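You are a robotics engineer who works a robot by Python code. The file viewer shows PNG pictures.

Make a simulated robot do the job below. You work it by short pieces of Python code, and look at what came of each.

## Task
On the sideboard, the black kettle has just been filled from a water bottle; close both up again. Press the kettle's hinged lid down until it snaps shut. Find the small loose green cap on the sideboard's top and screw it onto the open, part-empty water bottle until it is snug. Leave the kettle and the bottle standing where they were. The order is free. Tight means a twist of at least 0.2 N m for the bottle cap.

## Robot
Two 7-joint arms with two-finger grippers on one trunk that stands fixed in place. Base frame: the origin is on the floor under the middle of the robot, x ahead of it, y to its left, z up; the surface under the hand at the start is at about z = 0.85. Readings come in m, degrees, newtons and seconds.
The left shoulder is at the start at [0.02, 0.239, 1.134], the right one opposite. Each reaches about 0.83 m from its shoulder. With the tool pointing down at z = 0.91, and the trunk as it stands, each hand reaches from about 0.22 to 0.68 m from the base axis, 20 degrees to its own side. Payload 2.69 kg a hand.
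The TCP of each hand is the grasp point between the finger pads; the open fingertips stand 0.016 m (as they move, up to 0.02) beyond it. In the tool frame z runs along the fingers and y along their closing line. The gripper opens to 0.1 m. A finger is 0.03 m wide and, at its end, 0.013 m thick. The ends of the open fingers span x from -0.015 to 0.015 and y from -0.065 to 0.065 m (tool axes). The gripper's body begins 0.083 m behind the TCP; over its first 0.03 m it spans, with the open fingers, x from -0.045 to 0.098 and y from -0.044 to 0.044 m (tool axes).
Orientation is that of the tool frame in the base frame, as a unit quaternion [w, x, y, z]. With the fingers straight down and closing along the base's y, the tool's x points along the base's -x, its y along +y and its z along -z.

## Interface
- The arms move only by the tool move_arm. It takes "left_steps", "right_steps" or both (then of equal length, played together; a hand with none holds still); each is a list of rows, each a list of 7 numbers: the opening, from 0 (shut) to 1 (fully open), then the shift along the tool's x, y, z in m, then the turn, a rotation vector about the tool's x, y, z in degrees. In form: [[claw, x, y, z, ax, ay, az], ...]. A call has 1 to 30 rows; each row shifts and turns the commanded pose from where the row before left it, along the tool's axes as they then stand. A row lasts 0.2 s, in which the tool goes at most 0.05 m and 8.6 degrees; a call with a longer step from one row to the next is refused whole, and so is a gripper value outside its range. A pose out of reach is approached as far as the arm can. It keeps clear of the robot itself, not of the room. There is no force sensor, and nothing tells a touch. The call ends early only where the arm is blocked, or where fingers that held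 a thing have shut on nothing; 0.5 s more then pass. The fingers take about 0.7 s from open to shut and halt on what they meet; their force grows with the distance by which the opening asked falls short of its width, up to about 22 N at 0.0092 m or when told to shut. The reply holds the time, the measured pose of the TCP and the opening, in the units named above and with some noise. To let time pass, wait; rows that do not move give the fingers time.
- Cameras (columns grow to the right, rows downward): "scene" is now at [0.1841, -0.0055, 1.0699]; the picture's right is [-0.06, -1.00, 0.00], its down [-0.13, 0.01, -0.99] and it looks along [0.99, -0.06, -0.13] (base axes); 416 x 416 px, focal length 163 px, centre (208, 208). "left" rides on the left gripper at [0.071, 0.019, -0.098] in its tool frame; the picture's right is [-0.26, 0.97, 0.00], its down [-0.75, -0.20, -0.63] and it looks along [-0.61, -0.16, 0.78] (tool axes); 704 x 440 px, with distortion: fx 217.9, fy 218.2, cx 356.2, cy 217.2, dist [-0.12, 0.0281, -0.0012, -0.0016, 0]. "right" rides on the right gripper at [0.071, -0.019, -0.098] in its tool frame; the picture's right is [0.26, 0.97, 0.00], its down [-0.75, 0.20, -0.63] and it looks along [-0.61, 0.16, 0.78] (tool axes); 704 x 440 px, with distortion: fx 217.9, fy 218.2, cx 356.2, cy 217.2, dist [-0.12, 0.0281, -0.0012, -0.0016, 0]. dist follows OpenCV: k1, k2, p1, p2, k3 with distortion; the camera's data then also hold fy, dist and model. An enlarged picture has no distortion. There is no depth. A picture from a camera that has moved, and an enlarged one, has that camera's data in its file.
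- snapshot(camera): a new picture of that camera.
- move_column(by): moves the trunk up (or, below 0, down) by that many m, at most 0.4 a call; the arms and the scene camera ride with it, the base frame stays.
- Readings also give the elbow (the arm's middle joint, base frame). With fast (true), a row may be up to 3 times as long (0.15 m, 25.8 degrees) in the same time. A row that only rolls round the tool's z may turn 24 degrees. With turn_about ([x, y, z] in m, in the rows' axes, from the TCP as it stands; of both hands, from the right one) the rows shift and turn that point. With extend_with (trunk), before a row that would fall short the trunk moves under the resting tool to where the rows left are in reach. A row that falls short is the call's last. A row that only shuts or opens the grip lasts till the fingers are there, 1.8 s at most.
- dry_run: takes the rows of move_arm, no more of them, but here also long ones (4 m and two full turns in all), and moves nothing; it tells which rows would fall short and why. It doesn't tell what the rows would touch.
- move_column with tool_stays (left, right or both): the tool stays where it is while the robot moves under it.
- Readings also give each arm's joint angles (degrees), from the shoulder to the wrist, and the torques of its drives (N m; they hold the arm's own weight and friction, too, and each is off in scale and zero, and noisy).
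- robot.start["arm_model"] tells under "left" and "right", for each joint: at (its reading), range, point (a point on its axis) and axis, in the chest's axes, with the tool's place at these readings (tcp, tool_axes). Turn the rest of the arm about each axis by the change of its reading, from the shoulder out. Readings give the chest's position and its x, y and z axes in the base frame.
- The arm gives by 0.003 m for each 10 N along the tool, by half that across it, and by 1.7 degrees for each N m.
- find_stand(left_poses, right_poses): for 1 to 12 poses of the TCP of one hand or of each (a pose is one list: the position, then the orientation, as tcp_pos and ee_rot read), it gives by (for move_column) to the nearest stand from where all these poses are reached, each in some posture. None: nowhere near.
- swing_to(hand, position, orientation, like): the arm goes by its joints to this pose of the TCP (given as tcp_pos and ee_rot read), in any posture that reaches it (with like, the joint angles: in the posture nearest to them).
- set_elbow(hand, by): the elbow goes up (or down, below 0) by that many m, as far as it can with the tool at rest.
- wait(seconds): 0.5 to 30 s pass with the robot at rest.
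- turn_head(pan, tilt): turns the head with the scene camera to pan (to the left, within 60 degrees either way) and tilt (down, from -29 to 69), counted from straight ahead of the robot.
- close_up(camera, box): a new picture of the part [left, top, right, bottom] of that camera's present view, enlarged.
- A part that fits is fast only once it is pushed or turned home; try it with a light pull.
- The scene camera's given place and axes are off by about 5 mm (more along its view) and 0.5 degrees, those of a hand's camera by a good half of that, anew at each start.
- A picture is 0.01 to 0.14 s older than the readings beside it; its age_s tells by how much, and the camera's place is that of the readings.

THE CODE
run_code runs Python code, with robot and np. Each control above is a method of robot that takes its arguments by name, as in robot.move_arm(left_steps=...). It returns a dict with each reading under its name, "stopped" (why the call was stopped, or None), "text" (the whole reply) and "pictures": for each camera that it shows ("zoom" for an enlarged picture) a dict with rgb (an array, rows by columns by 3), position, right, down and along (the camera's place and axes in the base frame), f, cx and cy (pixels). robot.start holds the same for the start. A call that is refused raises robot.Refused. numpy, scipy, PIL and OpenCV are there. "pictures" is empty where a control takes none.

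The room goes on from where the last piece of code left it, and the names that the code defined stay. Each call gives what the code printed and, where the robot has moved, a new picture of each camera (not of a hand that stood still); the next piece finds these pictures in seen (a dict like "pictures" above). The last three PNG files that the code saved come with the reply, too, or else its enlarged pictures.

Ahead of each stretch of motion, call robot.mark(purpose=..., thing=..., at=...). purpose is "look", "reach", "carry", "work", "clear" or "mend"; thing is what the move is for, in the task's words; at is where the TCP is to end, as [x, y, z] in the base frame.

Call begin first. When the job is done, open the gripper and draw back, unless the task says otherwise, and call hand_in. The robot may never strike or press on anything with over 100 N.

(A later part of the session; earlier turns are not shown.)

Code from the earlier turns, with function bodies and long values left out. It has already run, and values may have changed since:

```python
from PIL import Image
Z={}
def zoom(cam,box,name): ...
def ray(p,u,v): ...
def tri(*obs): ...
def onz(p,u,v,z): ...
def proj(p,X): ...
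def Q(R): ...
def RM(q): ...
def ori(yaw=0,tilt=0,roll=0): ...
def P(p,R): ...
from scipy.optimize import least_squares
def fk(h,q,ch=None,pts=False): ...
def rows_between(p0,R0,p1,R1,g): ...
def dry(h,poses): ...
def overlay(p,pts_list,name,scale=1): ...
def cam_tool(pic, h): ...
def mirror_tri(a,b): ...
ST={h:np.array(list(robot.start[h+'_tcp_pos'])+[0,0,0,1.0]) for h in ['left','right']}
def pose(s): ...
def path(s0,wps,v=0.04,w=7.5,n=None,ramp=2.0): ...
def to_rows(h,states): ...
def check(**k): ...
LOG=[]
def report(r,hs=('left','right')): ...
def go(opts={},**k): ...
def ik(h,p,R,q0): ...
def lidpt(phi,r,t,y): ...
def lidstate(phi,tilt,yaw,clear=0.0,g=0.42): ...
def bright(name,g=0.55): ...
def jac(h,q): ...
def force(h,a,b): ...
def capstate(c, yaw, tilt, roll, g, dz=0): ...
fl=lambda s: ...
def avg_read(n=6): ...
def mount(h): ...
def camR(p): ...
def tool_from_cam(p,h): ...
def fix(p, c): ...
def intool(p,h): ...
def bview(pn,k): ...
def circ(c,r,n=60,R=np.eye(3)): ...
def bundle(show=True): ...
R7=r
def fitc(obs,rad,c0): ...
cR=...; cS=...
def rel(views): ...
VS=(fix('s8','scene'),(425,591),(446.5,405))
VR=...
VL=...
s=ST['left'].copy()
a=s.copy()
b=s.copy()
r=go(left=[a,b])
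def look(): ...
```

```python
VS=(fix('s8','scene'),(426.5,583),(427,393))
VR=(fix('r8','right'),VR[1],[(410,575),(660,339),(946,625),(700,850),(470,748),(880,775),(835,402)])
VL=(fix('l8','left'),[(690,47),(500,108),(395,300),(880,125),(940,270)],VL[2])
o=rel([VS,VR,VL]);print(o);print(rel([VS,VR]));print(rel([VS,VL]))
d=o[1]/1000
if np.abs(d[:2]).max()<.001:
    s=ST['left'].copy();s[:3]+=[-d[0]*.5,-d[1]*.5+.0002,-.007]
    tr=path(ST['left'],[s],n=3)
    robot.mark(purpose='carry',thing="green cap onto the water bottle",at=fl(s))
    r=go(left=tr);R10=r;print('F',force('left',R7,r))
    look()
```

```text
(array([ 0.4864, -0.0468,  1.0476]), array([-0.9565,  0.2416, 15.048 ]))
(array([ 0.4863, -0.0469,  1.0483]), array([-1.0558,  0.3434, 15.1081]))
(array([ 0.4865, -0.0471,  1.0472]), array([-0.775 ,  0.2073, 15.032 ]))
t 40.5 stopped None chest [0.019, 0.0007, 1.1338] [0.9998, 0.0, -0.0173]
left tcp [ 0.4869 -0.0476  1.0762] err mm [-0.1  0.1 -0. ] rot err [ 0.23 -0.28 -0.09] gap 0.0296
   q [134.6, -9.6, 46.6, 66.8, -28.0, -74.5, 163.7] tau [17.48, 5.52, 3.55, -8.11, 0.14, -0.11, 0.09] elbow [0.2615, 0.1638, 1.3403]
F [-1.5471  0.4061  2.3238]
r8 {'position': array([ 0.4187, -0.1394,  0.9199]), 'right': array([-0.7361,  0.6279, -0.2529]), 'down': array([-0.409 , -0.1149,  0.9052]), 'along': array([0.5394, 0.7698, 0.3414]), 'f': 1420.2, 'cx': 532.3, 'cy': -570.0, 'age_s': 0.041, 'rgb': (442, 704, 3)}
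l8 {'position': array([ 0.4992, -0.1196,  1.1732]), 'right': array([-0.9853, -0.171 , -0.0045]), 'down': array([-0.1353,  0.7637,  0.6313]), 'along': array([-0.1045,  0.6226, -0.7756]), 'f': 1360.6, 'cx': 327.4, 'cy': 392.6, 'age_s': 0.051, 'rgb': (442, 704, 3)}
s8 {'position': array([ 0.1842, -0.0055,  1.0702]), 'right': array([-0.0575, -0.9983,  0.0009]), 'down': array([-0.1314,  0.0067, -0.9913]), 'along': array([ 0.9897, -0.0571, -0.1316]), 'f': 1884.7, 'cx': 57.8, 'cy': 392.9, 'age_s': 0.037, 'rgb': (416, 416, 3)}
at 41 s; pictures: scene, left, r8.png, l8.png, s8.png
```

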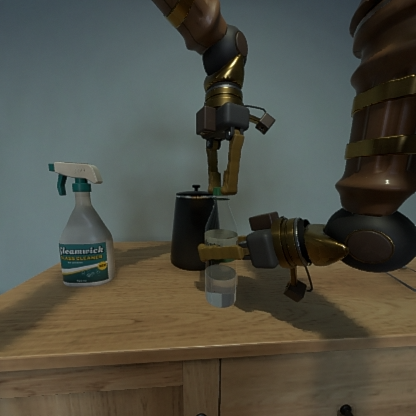

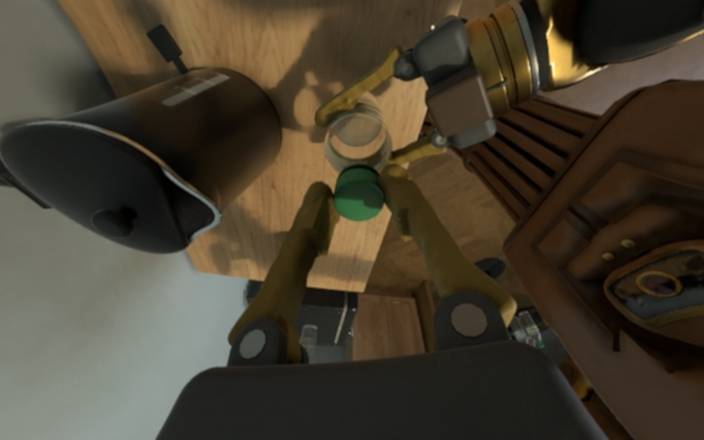

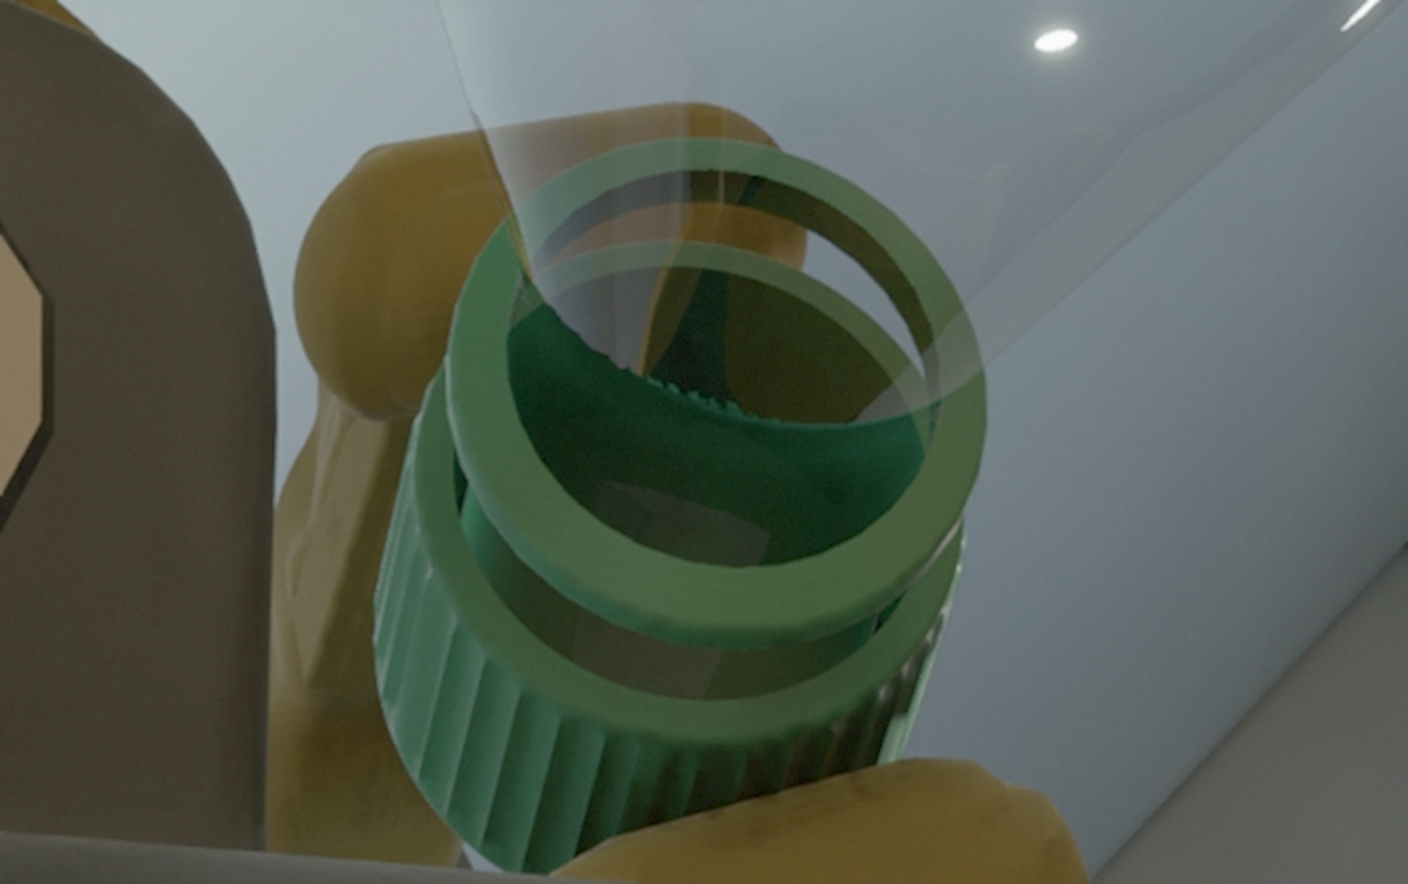

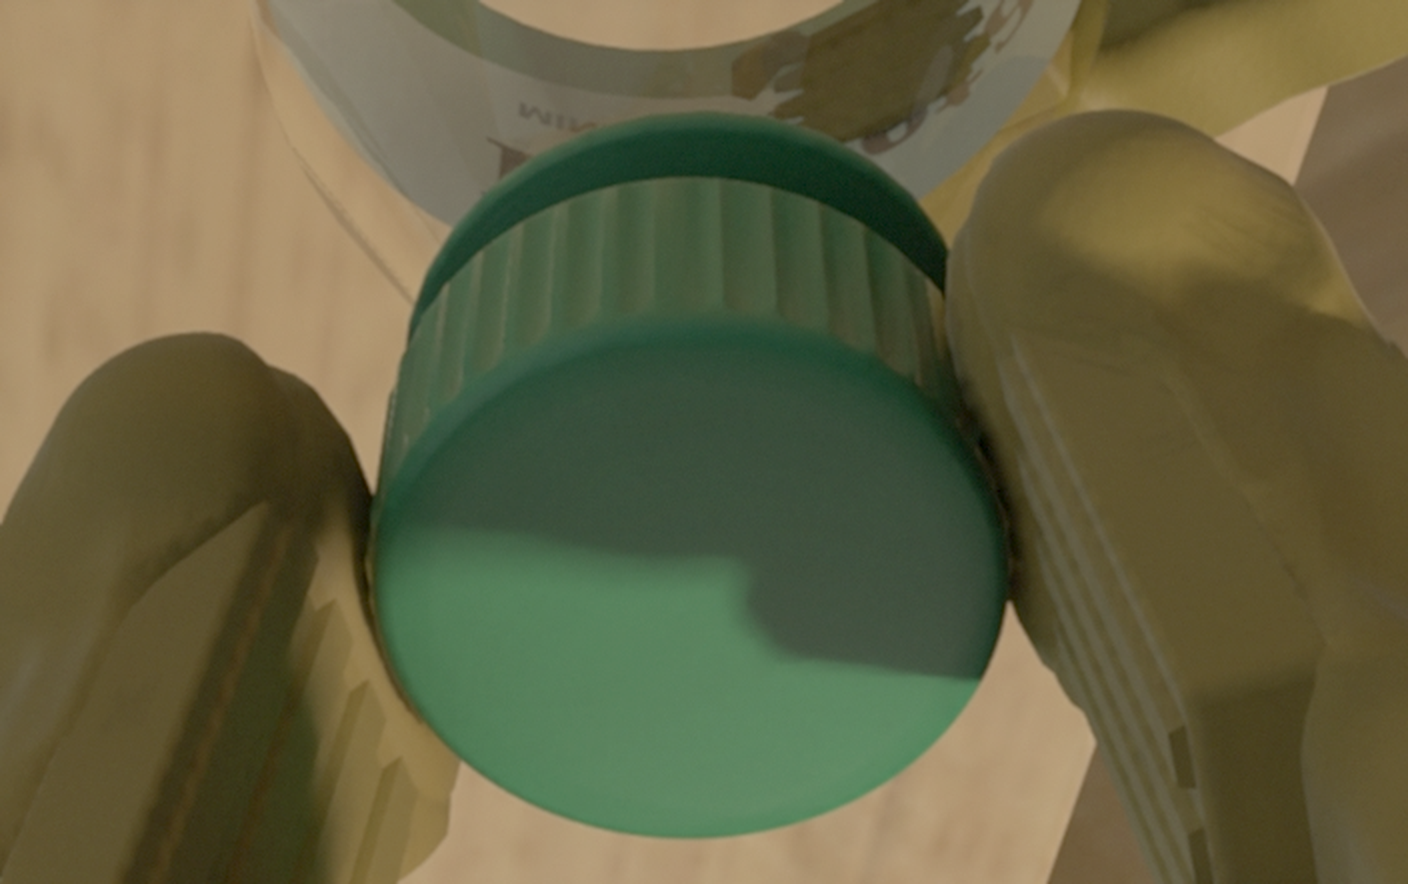

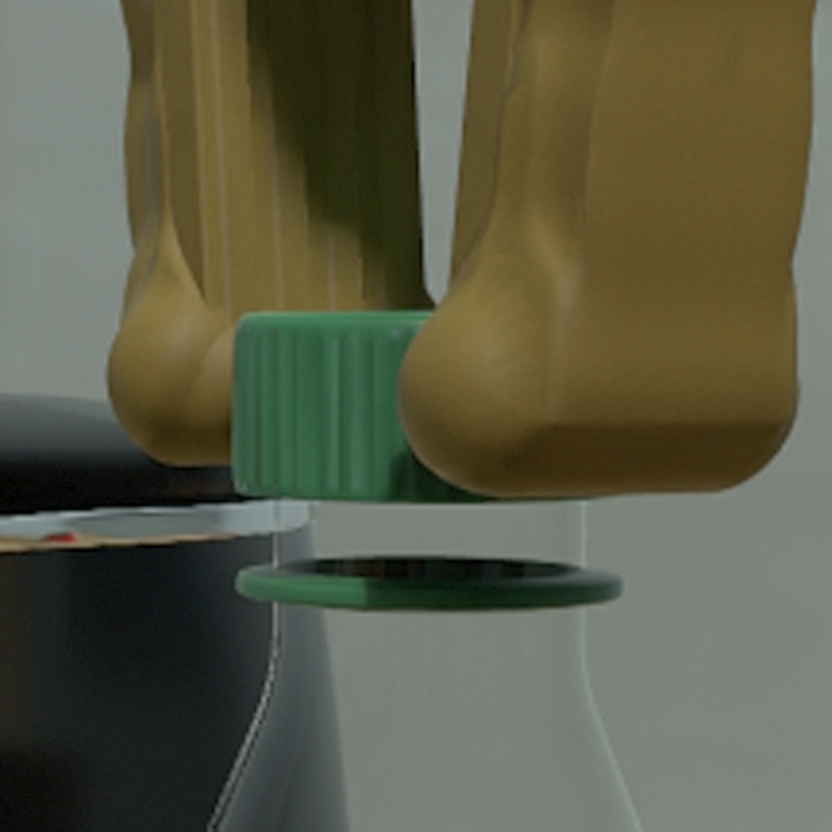

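```python
def screw(deg,dz0=0,pitch=.003,step=15):
    for st in (step,8.4):
        n=int(np.ceil(abs(deg)/st));s0=ST['left'].copy();tr=[]
        for i in range(1,n+1):
            s=s0.copy();s[5]+=deg*i/n;s[2]-=dz0*min(1,i/2)+pitch*deg*i/n/360;tr.append(s)
        try:
            r=go(left=tr);report(r,['right']);print('F',force('left',R10,r),'roll',ST['left'][5],'step',st);return r
        except robot.Refused as ex:print('refused',ex)
def look2():
    zoom('right',[260,150,460,370],'r9')
    zoom('left',[325,155,395,225],'l9');bright('l9',.6)
    zoom('scene',[203,174,239,210],'s9');bright('s9',.7)
zoom('right',[260,150,460,370],'r9_0')
robot.mark(purpose='work',thing="green cap on the water bottle",at=fl(ST['left']-np.r_[0,0,.004,0,0,0,0]))
r=screw(120,.002)
look2()
```

```text
r9_0 {'position': array([ 0.4187, -0.1394,  0.9199]), 'right': array([-0.7361,  0.6279, -0.2529]), 'down': array([-0.409 , -0.1149,  0.9052]), 'along': array([0.5394, 0.7698, 0.3414]), 'f': 406.1, 'cx': 342.9, 'cy': 129.9, 'age_s': 0.041, 'rgb': (442, 704, 3)}
t 42.8 stopped None chest [0.0194, 0.0001, 1.1335] [0.9999, 0.0, -0.0169]
left tcp [ 0.4868 -0.0475  1.0742] err mm [-0.2  0.2  1. ] rot err [-0.46 -0.09  0.19] gap 0.0296
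   q [124.1, -2.5, 65.4, 66.8, -49.2, -82.5, 54.3] tau [15.68, 2.06, 5.33, -5.88, -0.25, 0.16, 0.0] elbow [0.2912, 0.1954, 1.3028]
t 42.8 stopped None chest [0.0194, 0.0001, 1.1335] [0.9999, 0.0, -0.0169]
right tcp [ 0.4883 -0.0471  0.9578] err mm [ 1.3 -0.1  2.3] rot err [ 0.2  -0.25 -0.34] gap 0.0552
   q [130.9, -8.7, 5.8, 126.0, -35.2, 70.1, 2.9] tau [11.55, 0.76, 1.24, -0.57, -0.67, 0.36, -0.24] elbow [0.281, -0.1887, 1.3213]
F [-3.5656 -5.3147 -3.6556] roll 5.0 step 15
r9 {'position': array([ 0.4188, -0.1388,  0.9199]), 'right': array([-0.7354,  0.6311, -0.2468]), 'down': array([-0.4061, -0.1191,  0.906 ]), 'along': array([0.5424, 0.7665, 0.3439]), 'f': 406.1, 'cx': 342.9, 'cy': 129.9, 'age_s': 0.049, 'rgb': (442, 704, 3)}
l9 {'position': array([ 0.4176, -0.0218,  1.1735]), 'right': array([ 0.3404,  0.9403, -0.0038]), 'down': array([ 0.7288, -0.2613,  0.633 ]), 'along': array([ 0.5941, -0.2182, -0.7742]), 'f': 1360.6, 'cx': 327.4, 'cy': 392.6, 'age_s': 0.026, 'rgb': (442, 704, 3)}
s9 {'position': array([ 0.1838, -0.0056,  1.0695]), 'right': array([-0.0575, -0.9983,  0.0008]), 'down': array([-0.131 ,  0.0067, -0.9914]), 'along': array([ 0.9897, -0.0571, -0.1311]), 'f': 1884.7, 'cx': 57.8, 'cy': 392.9, 'age_s': 0.044, 'rgb': (416, 416, 3)}
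at 43 s; pictures: scene, left, r9.png, l9.png, s9.png
```

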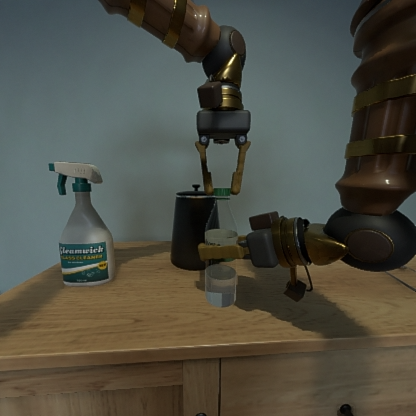

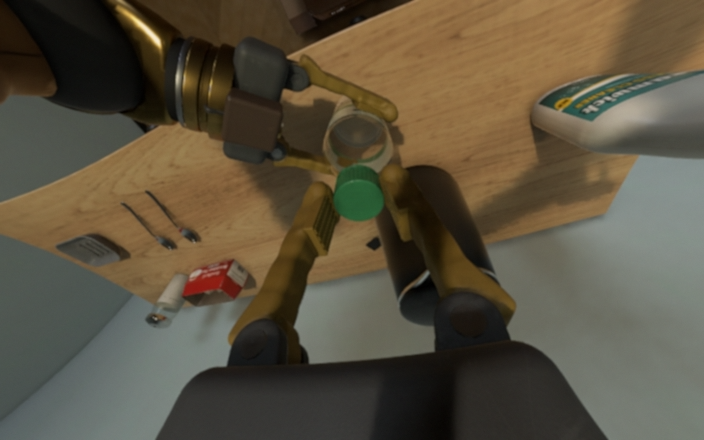

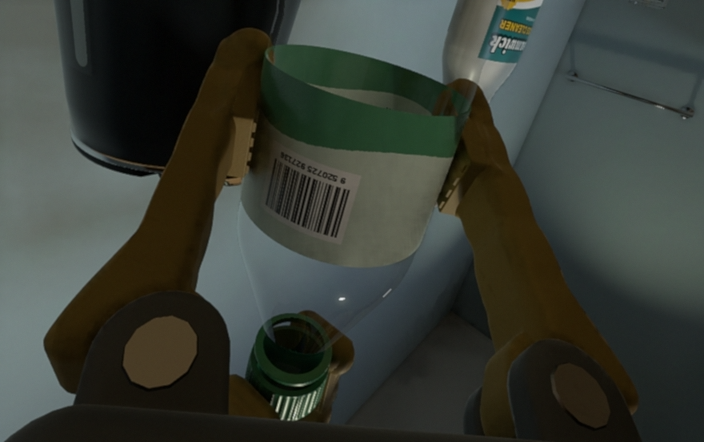

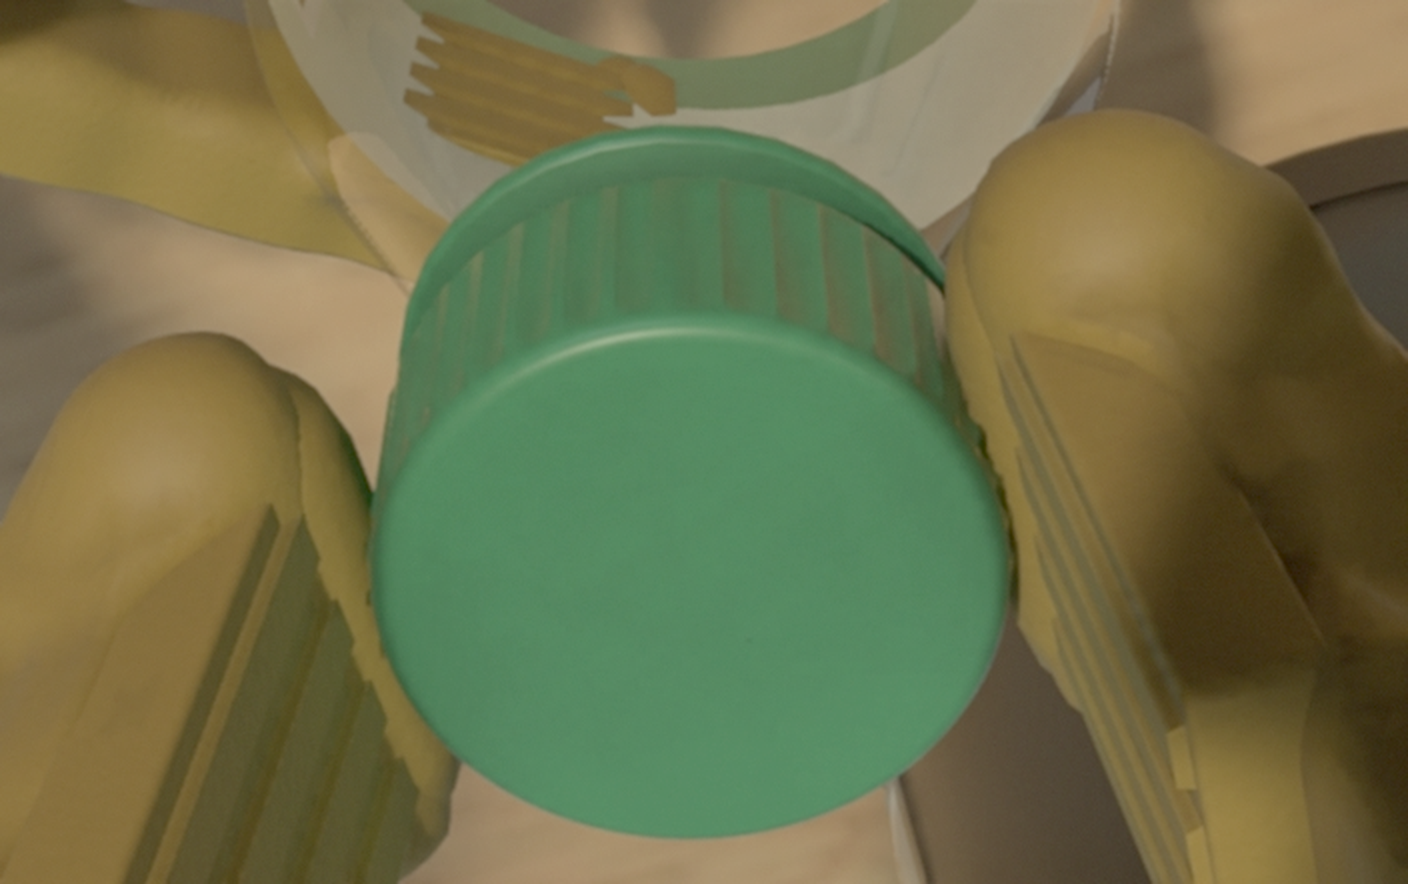

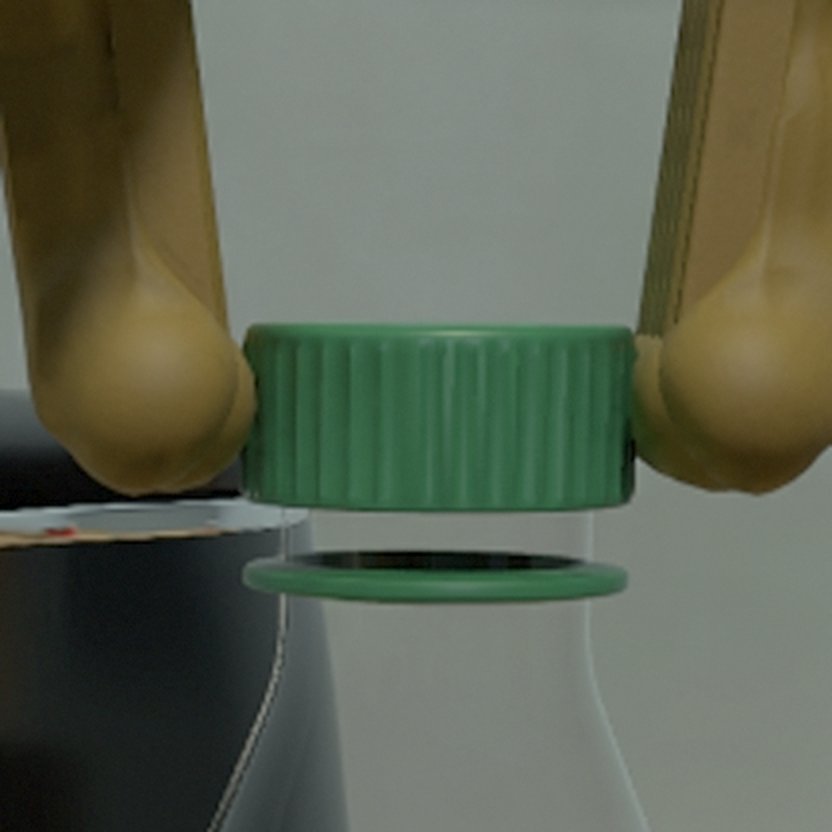

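```python
Z['l9_a']=Z['l9'];Z['s9_a']=Z['s9']
r=screw(150,0.0)
look2()
```

```text
t 46.0 stopped None chest [0.0195, 0.0001, 1.1339] [0.9999, 0.0, -0.017]
left tcp [ 0.4853 -0.047   1.0733] err mm [-1.7  0.7  1.3] rot err [0.11 0.02 0.54] gap 0.0296
   q [113.1, 0.5, 83.4, 66.9, -67.2, -92.9, -88.7] tau [17.54, 0.38, 6.51, -2.79, -0.01, 0.05, -0.3] elbow [0.3179, 0.2128, 1.2567]
t 46.0 stopped None chest [0.0195, 0.0001, 1.1339] [0.9999, 0.0, -0.017]
right tcp [ 0.4878 -0.0468  0.9579] err mm [0.8 0.2 2.4] rot err [ 0.07 -0.5  -0.67] gap 0.0552
   q [130.9, -9.0, 6.0, 126.3, -34.2, 70.4, 2.4] tau [11.57, 1.26, 0.49, -1.23, -0.54, 0.29, -0.25] elbow [0.2793, -0.1837, 1.3189]
F [-11.7447  -5.3528   0.8905] roll 155.0 step 15
r9 {'position': array([ 0.419 , -0.1393,  0.9203]), 'right': array([-0.7299,  0.6365, -0.2493]), 'down': array([-0.4085, -0.1136,  0.9057]), 'along': array([0.5482, 0.7628, 0.3429]), 'f': 406.1, 'cx': 342.9, 'cy': 129.9, 'age_s': 0.052, 'rgb': (442, 704, 3)}
l9 {'position': array([ 0.5592, -0.0345,  1.1717]), 'right': array([ 0.1833, -0.9831,  0.0012]), 'down': array([-0.7642, -0.1417,  0.6292]), 'along': array([-0.6183, -0.1162, -0.7773]), 'f': 1360.6, 'cx': 327.4, 'cy': 392.6, 'age_s': 0.029, 'rgb': (442, 704, 3)}
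s9 {'position': array([ 0.1839, -0.0055,  1.0699]), 'right': array([-0.0575, -0.9983,  0.0009]), 'down': array([-0.131 ,  0.0066, -0.9914]), 'along': array([ 0.9897, -0.0571, -0.1312]), 'f': 1884.7, 'cx': 57.8, 'cy': 392.9, 'age_s': 0.048, 'rgb': (416, 416, 3)}
at 46 s; pictures: scene, left, r9.png, l9.png, s9.png
```

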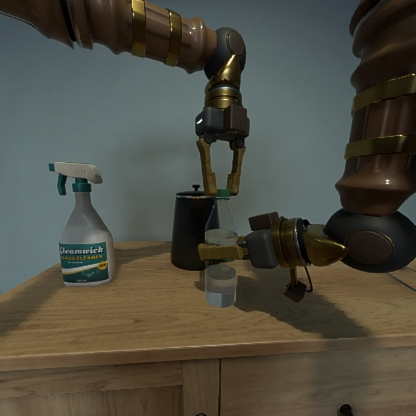

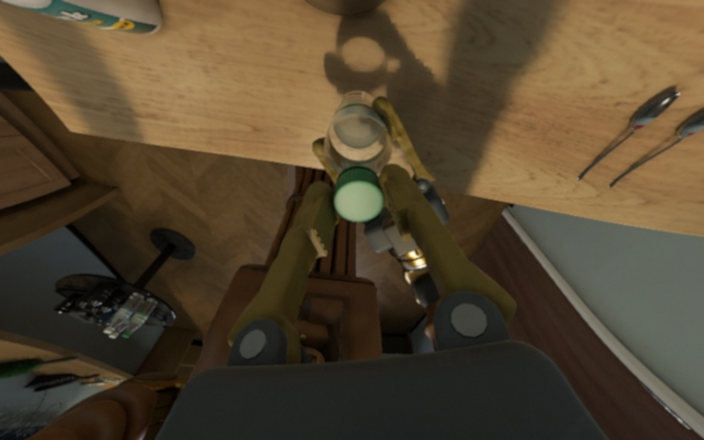

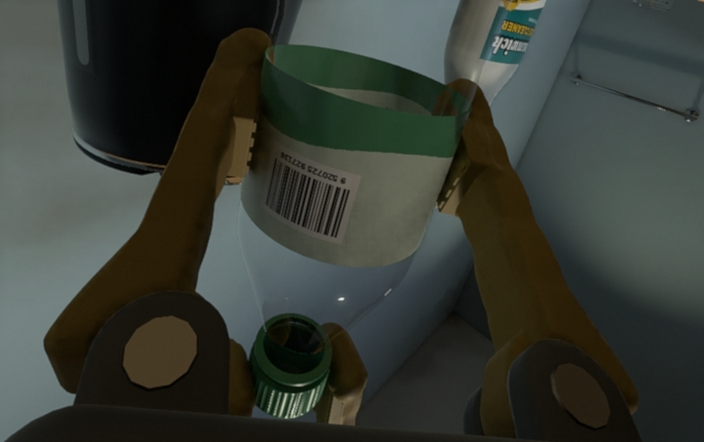

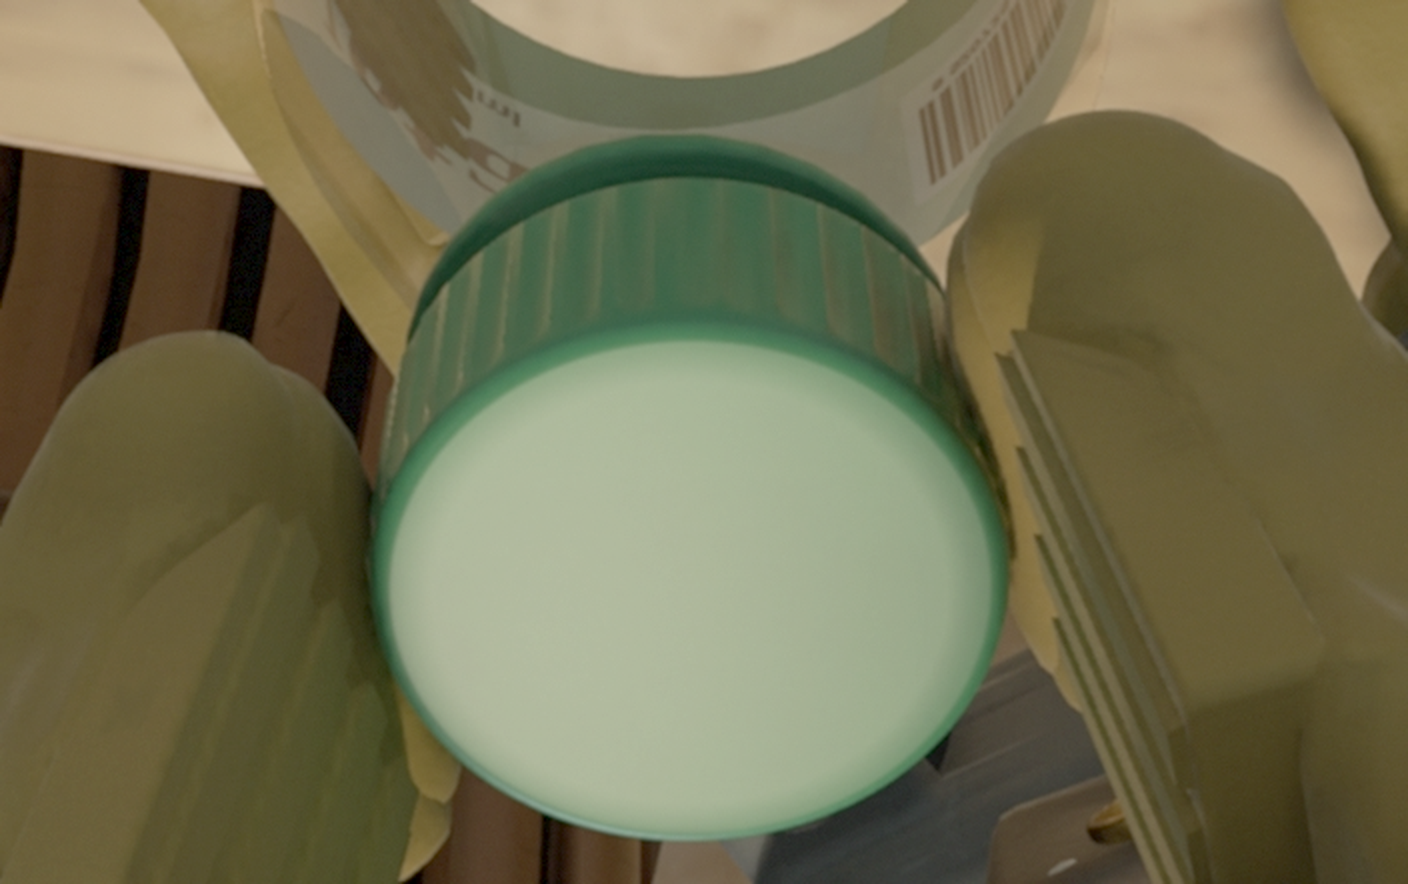

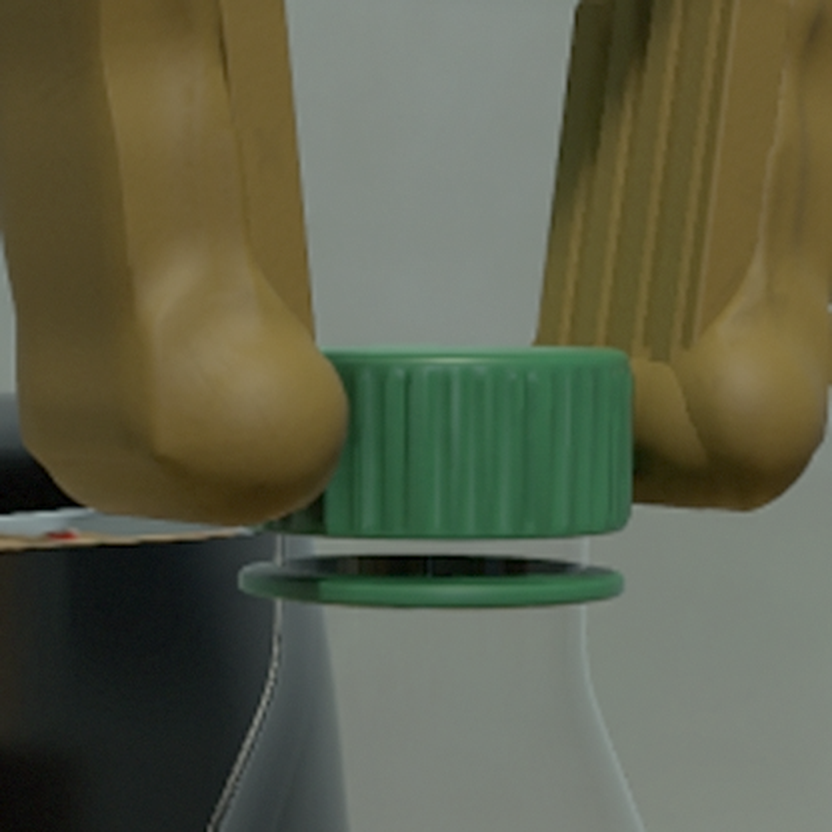

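```python
Z['l9_b']=Z['l9'];Z['s9_b']=Z['s9']
r=screw(16,0.0,step=8.4)
look2()
```

```text
t 47.1 stopped None chest [0.0194, 0.0001, 1.1339] [0.9999, 0.0, -0.0169]
left tcp [ 0.4855 -0.047   1.0729] err mm [-1.5  0.7  1.1] rot err [0.  0.  0.4] gap 0.0306
   q [112.7, 0.5, 83.8, 66.8, -67.7, -93.2, -104.8] tau [17.16, 0.43, 6.34, -2.67, -0.03, -0.09, -0.3] elbow [0.3174, 0.2123, 1.2563]
t 47.1 stopped None chest [0.0194, 0.0001, 1.1339] [0.9999, 0.0, -0.0169]
right tcp [ 0.4878 -0.0468  0.9579] err mm [0.8 0.2 2.4] rot err [ 0.04 -0.41 -0.64] gap 0.0552
   q [130.8, -9.0, 6.1, 126.2, -34.2, 70.4, 2.4] tau [11.86, 1.35, 0.35, -1.21, -0.62, 0.25, -0.2] elbow [0.2793, -0.1837, 1.3189]
F [-12.0308  -4.9197   0.2756] roll 171.0 step 8.4
r9 {'position': array([ 0.419 , -0.1393,  0.9202]), 'right': array([-0.7298,  0.6365, -0.2497]), 'down': array([-0.4088, -0.1134,  0.9056]), 'along': array([0.5481, 0.7629, 0.3429]), 'f': 406.1, 'cx': 342.9, 'cy': 129.9, 'age_s': 0.031, 'rgb': (442, 704, 3)}
l9 {'position': array([ 0.5606, -0.0549,  1.1709]), 'right': array([-0.0963, -0.9954,  0.0007]), 'down': array([-0.7729,  0.0752,  0.63  ]), 'along': array([-0.6271,  0.0601, -0.7766]), 'f': 1360.6, 'cx': 327.4, 'cy': 392.6, 'age_s': 0.042, 'rgb': (442, 704, 3)}
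s9 {'position': array([ 0.1838, -0.0056,  1.0699]), 'right': array([-0.0575, -0.9983,  0.0009]), 'down': array([-0.131 ,  0.0067, -0.9914]), 'along': array([ 0.9897, -0.0571, -0.1311]), 'f': 1884.7, 'cx': 57.8, 'cy': 392.9, 'age_s': 0.027, 'rgb': (416, 416, 3)}
at 47 s; pictures: scene, left, r9.png, l9.png, s9.png
```

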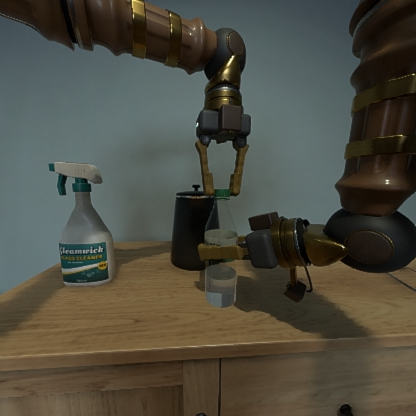

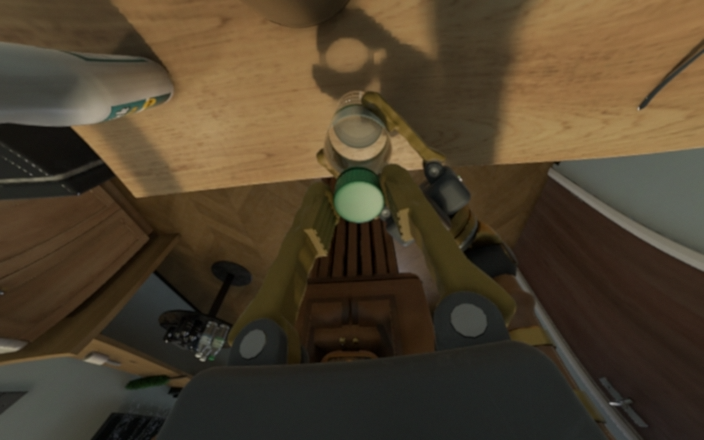

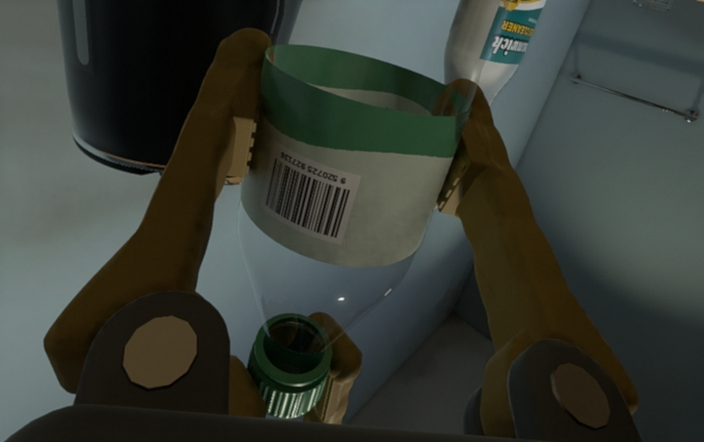

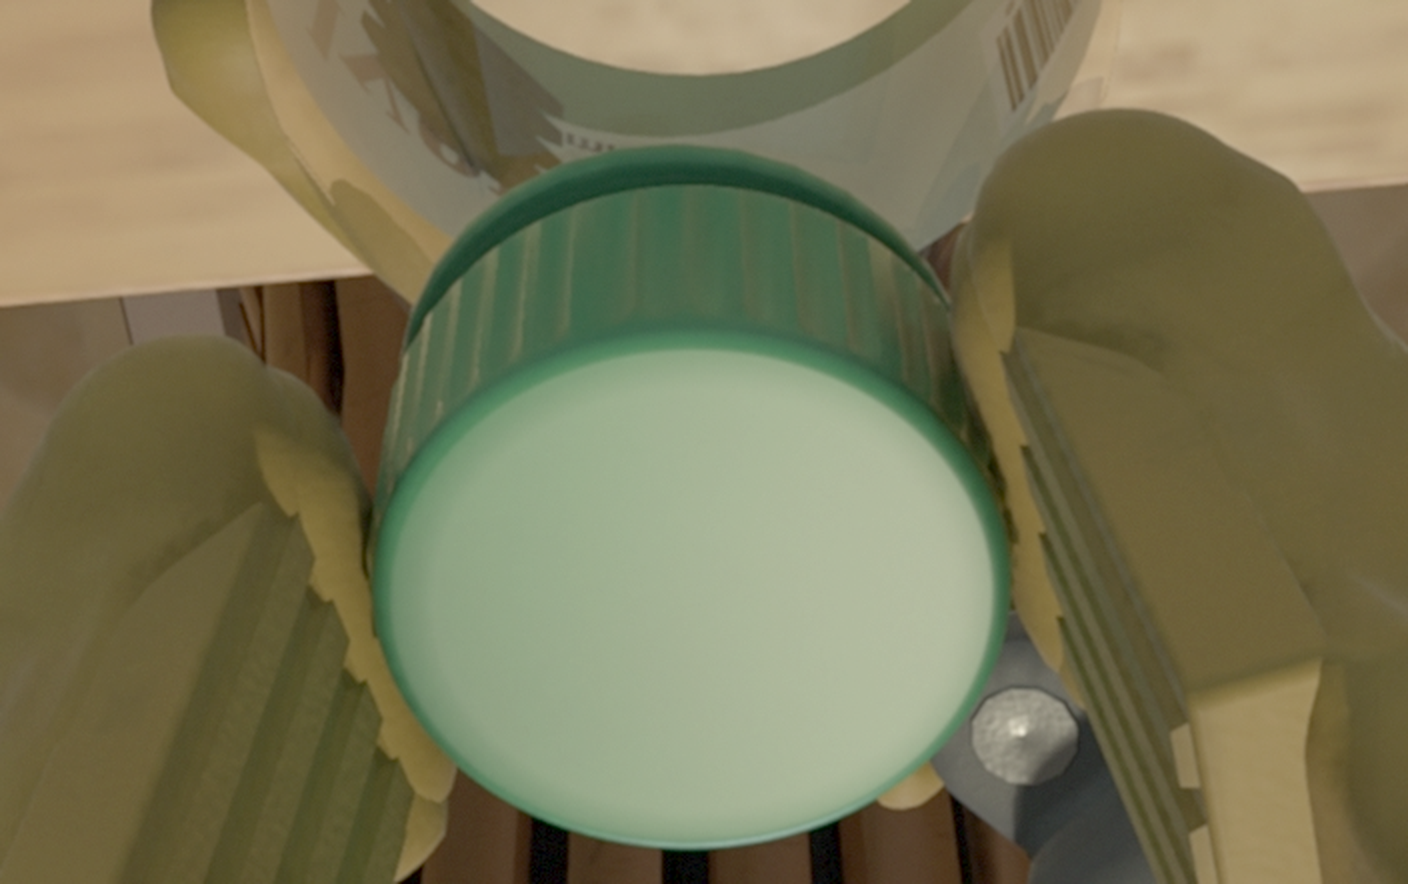

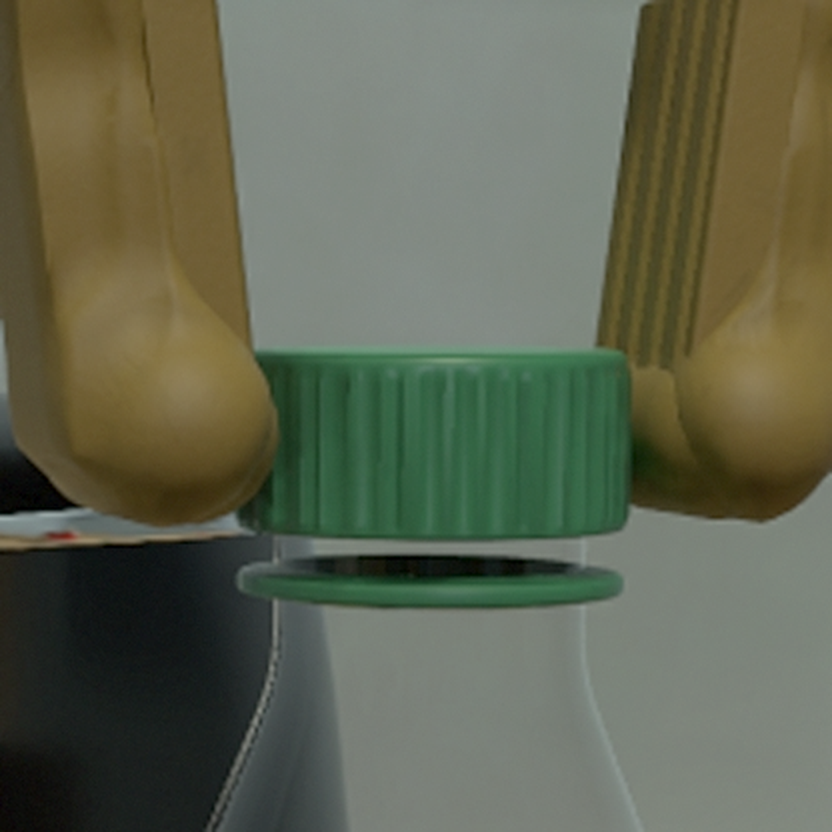

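```python
def enh(a,lo=1,hi=99):
    g=a.astype(float).mean(2);l,h=np.percentile(g,[lo,hi]);return np.clip((g-l)/(h-l)*255,0,255).astype(np.uint8)
A=np.vstack([enh(Z[k]['rgb'][170:275,115:320]) for k in('s9_b','s9')]);Image.fromarray(A).resize((820,840),Image.LANCZOS).save('o1.png')
from scipy.ndimage import gaussian_filter,map_coordinates
def unwrap(k,c):
    v=intool(k,'left');an=np.radians(np.arange(-55,85,.2));rows=[]
    for z in np.linspace(.012,.021,60):
        uv=proj(v,np.stack([c[0]+.0153*np.cos(an),c[1]+.0153*np.sin(an),0*an+z],1))
        rows.append(map_coordinates(v['rgb'][...,0].astype(float),[uv[:,1],uv[:,0]],order=1))
    g=np.array(rows);g=g-gaussian_filter(g,(0,25));return np.clip(128+g/g.std()*40,0,255).astype(np.uint8)
Image.fromarray(np.vstack([unwrap('l9_a',[-.0006,0]),unwrap('l9_b',[-.0006,0]),unwrap('l9',[-.001,0])])).resize((1400,540)).save('o2.png')
v=fix('n_r1','right')
cp,_=fitc([cS,cR],.0153,[.485,-.048,1.09])
q=dict(v);q['rgb']=(255*(v['rgb']/255.)**.5).astype(np.uint8)
overlay(q,[(circ(cp,.0133,90),'red'),(circ(cp+[0,0,.0105],.0133,90),'yellow'),(circ(cp+[0,0,.0125],.0133,90),'cyan')],'o3',4)
Image.open('o3.png').crop((850,950,1700,1400)).save('o3.png')
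```

```text
at 47 s; pictures: o1.png, o2.png, o3.png
```

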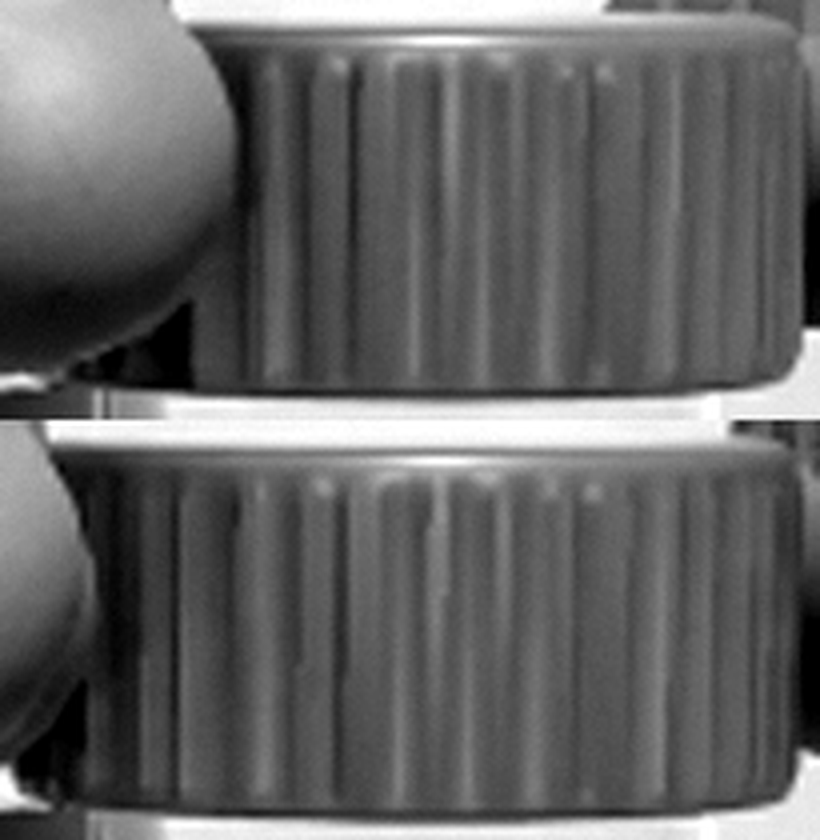

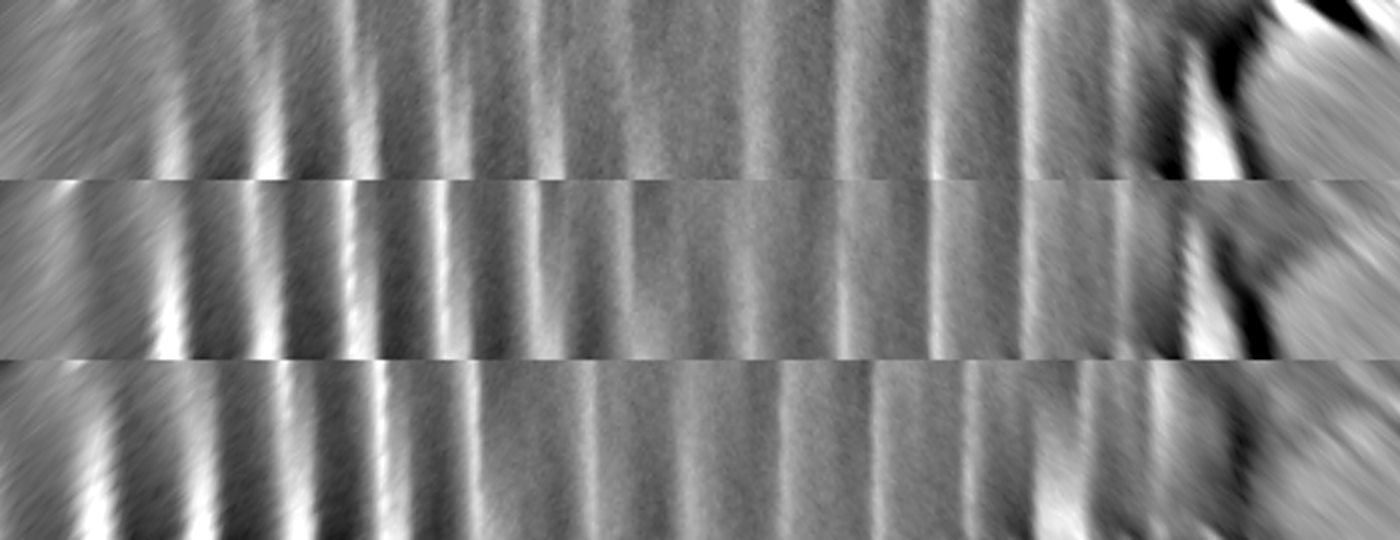

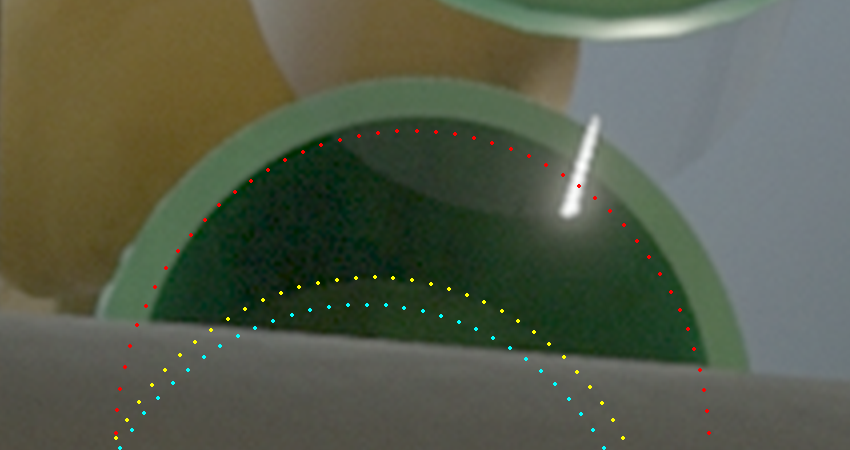

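```python
Z['l9_c']=Z['l9'];Z['s9_c']=Z['s9']
a=ST['left'].copy();a[:3]+=[-.0009,.0004,.0004];a[5]+=6;a[6]=0
b=a.copy();b[5]+=7
r=go(left=[a,b]);report(r,['right']);R11=r
zoom('scene',[203,174,239,210],'s9');bright('s9',.7)
zoom('right',[260,150,460,370],'r9')
A=np.vstack([enh(Z[k]['rgb'][170:305,115:320]) for k in('s9_b','s9_c','s9')]);Image.fromarray(A).resize((615,1215),Image.LANCZOS).save('o1.png')
print('left j7 torques so far',[x['left_joint torques'][6] for x in LOG])
```

```text
t 48.0 stopped None chest [0.0199, 0.0005, 1.1342] [0.9999, 0.0, -0.0169]
left tcp [ 0.4854 -0.0458  1.0729] err mm [-0.7  1.5  0.7] rot err [0.   0.   0.45] gap 0.03
   q [111.3, 0.8, 85.9, 67.2, -69.8, -94.4, -117.1] tau [17.81, 2.01, 7.04, -1.82, -0.14, -0.36, -0.37] elbow [0.321, 0.2131, 1.2494]
t 48.0 stopped None chest [0.0199, 0.0005, 1.1342] [0.9999, 0.0, -0.0169]
right tcp [ 0.4877 -0.0464  0.958 ] err mm [0.7 0.6 2.5] rot err [-0.24 -0.46 -0.86] gap 0.0552
   q [130.8, -9.2, 6.1, 126.2, -34.1, 70.4, 2.2] tau [12.23, 1.0, -0.06, -0.91, -0.11, 0.18, -0.18] elbow [0.2799, -0.1857, 1.3182]
s9 {'position': array([ 0.1838, -0.0055,  1.0708]), 'right': array([-0.0575, -0.9983,  0.0009]), 'down': array([-0.131 ,  0.0067, -0.9914]), 'along': array([ 0.9897, -0.0571, -0.1311]), 'f': 1884.7, 'cx': 57.8, 'cy': 392.9, 'age_s': 0.04, 'rgb': (416, 416, 3)}
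r9 {'position': array([ 0.419 , -0.1395,  0.9196]), 'right': array([-0.7292,  0.6356, -0.2534]), 'down': array([-0.4105, -0.1101,  0.9052]), 'along': array([0.5475, 0.7641, 0.3412]), 'f': 406.1, 'cx': 342.9, 'cy': 129.9, 'age_s': 0.044, 'rgb': (442, 704, 3)}
left j7 torques so far [0.04, 0.06, -0.05, 0.01, 0.07, 0.08, 0.07, 0.07, 0.08, 0.08, 0.06, 0.11, 0.1, 0.05, 0.09, 0.03, 0.12, 0.09, 0.0, -0.3, -0.3, -0.37]
at 48 s; pictures: scene, left, s9.png, r9.png, o1.png
```

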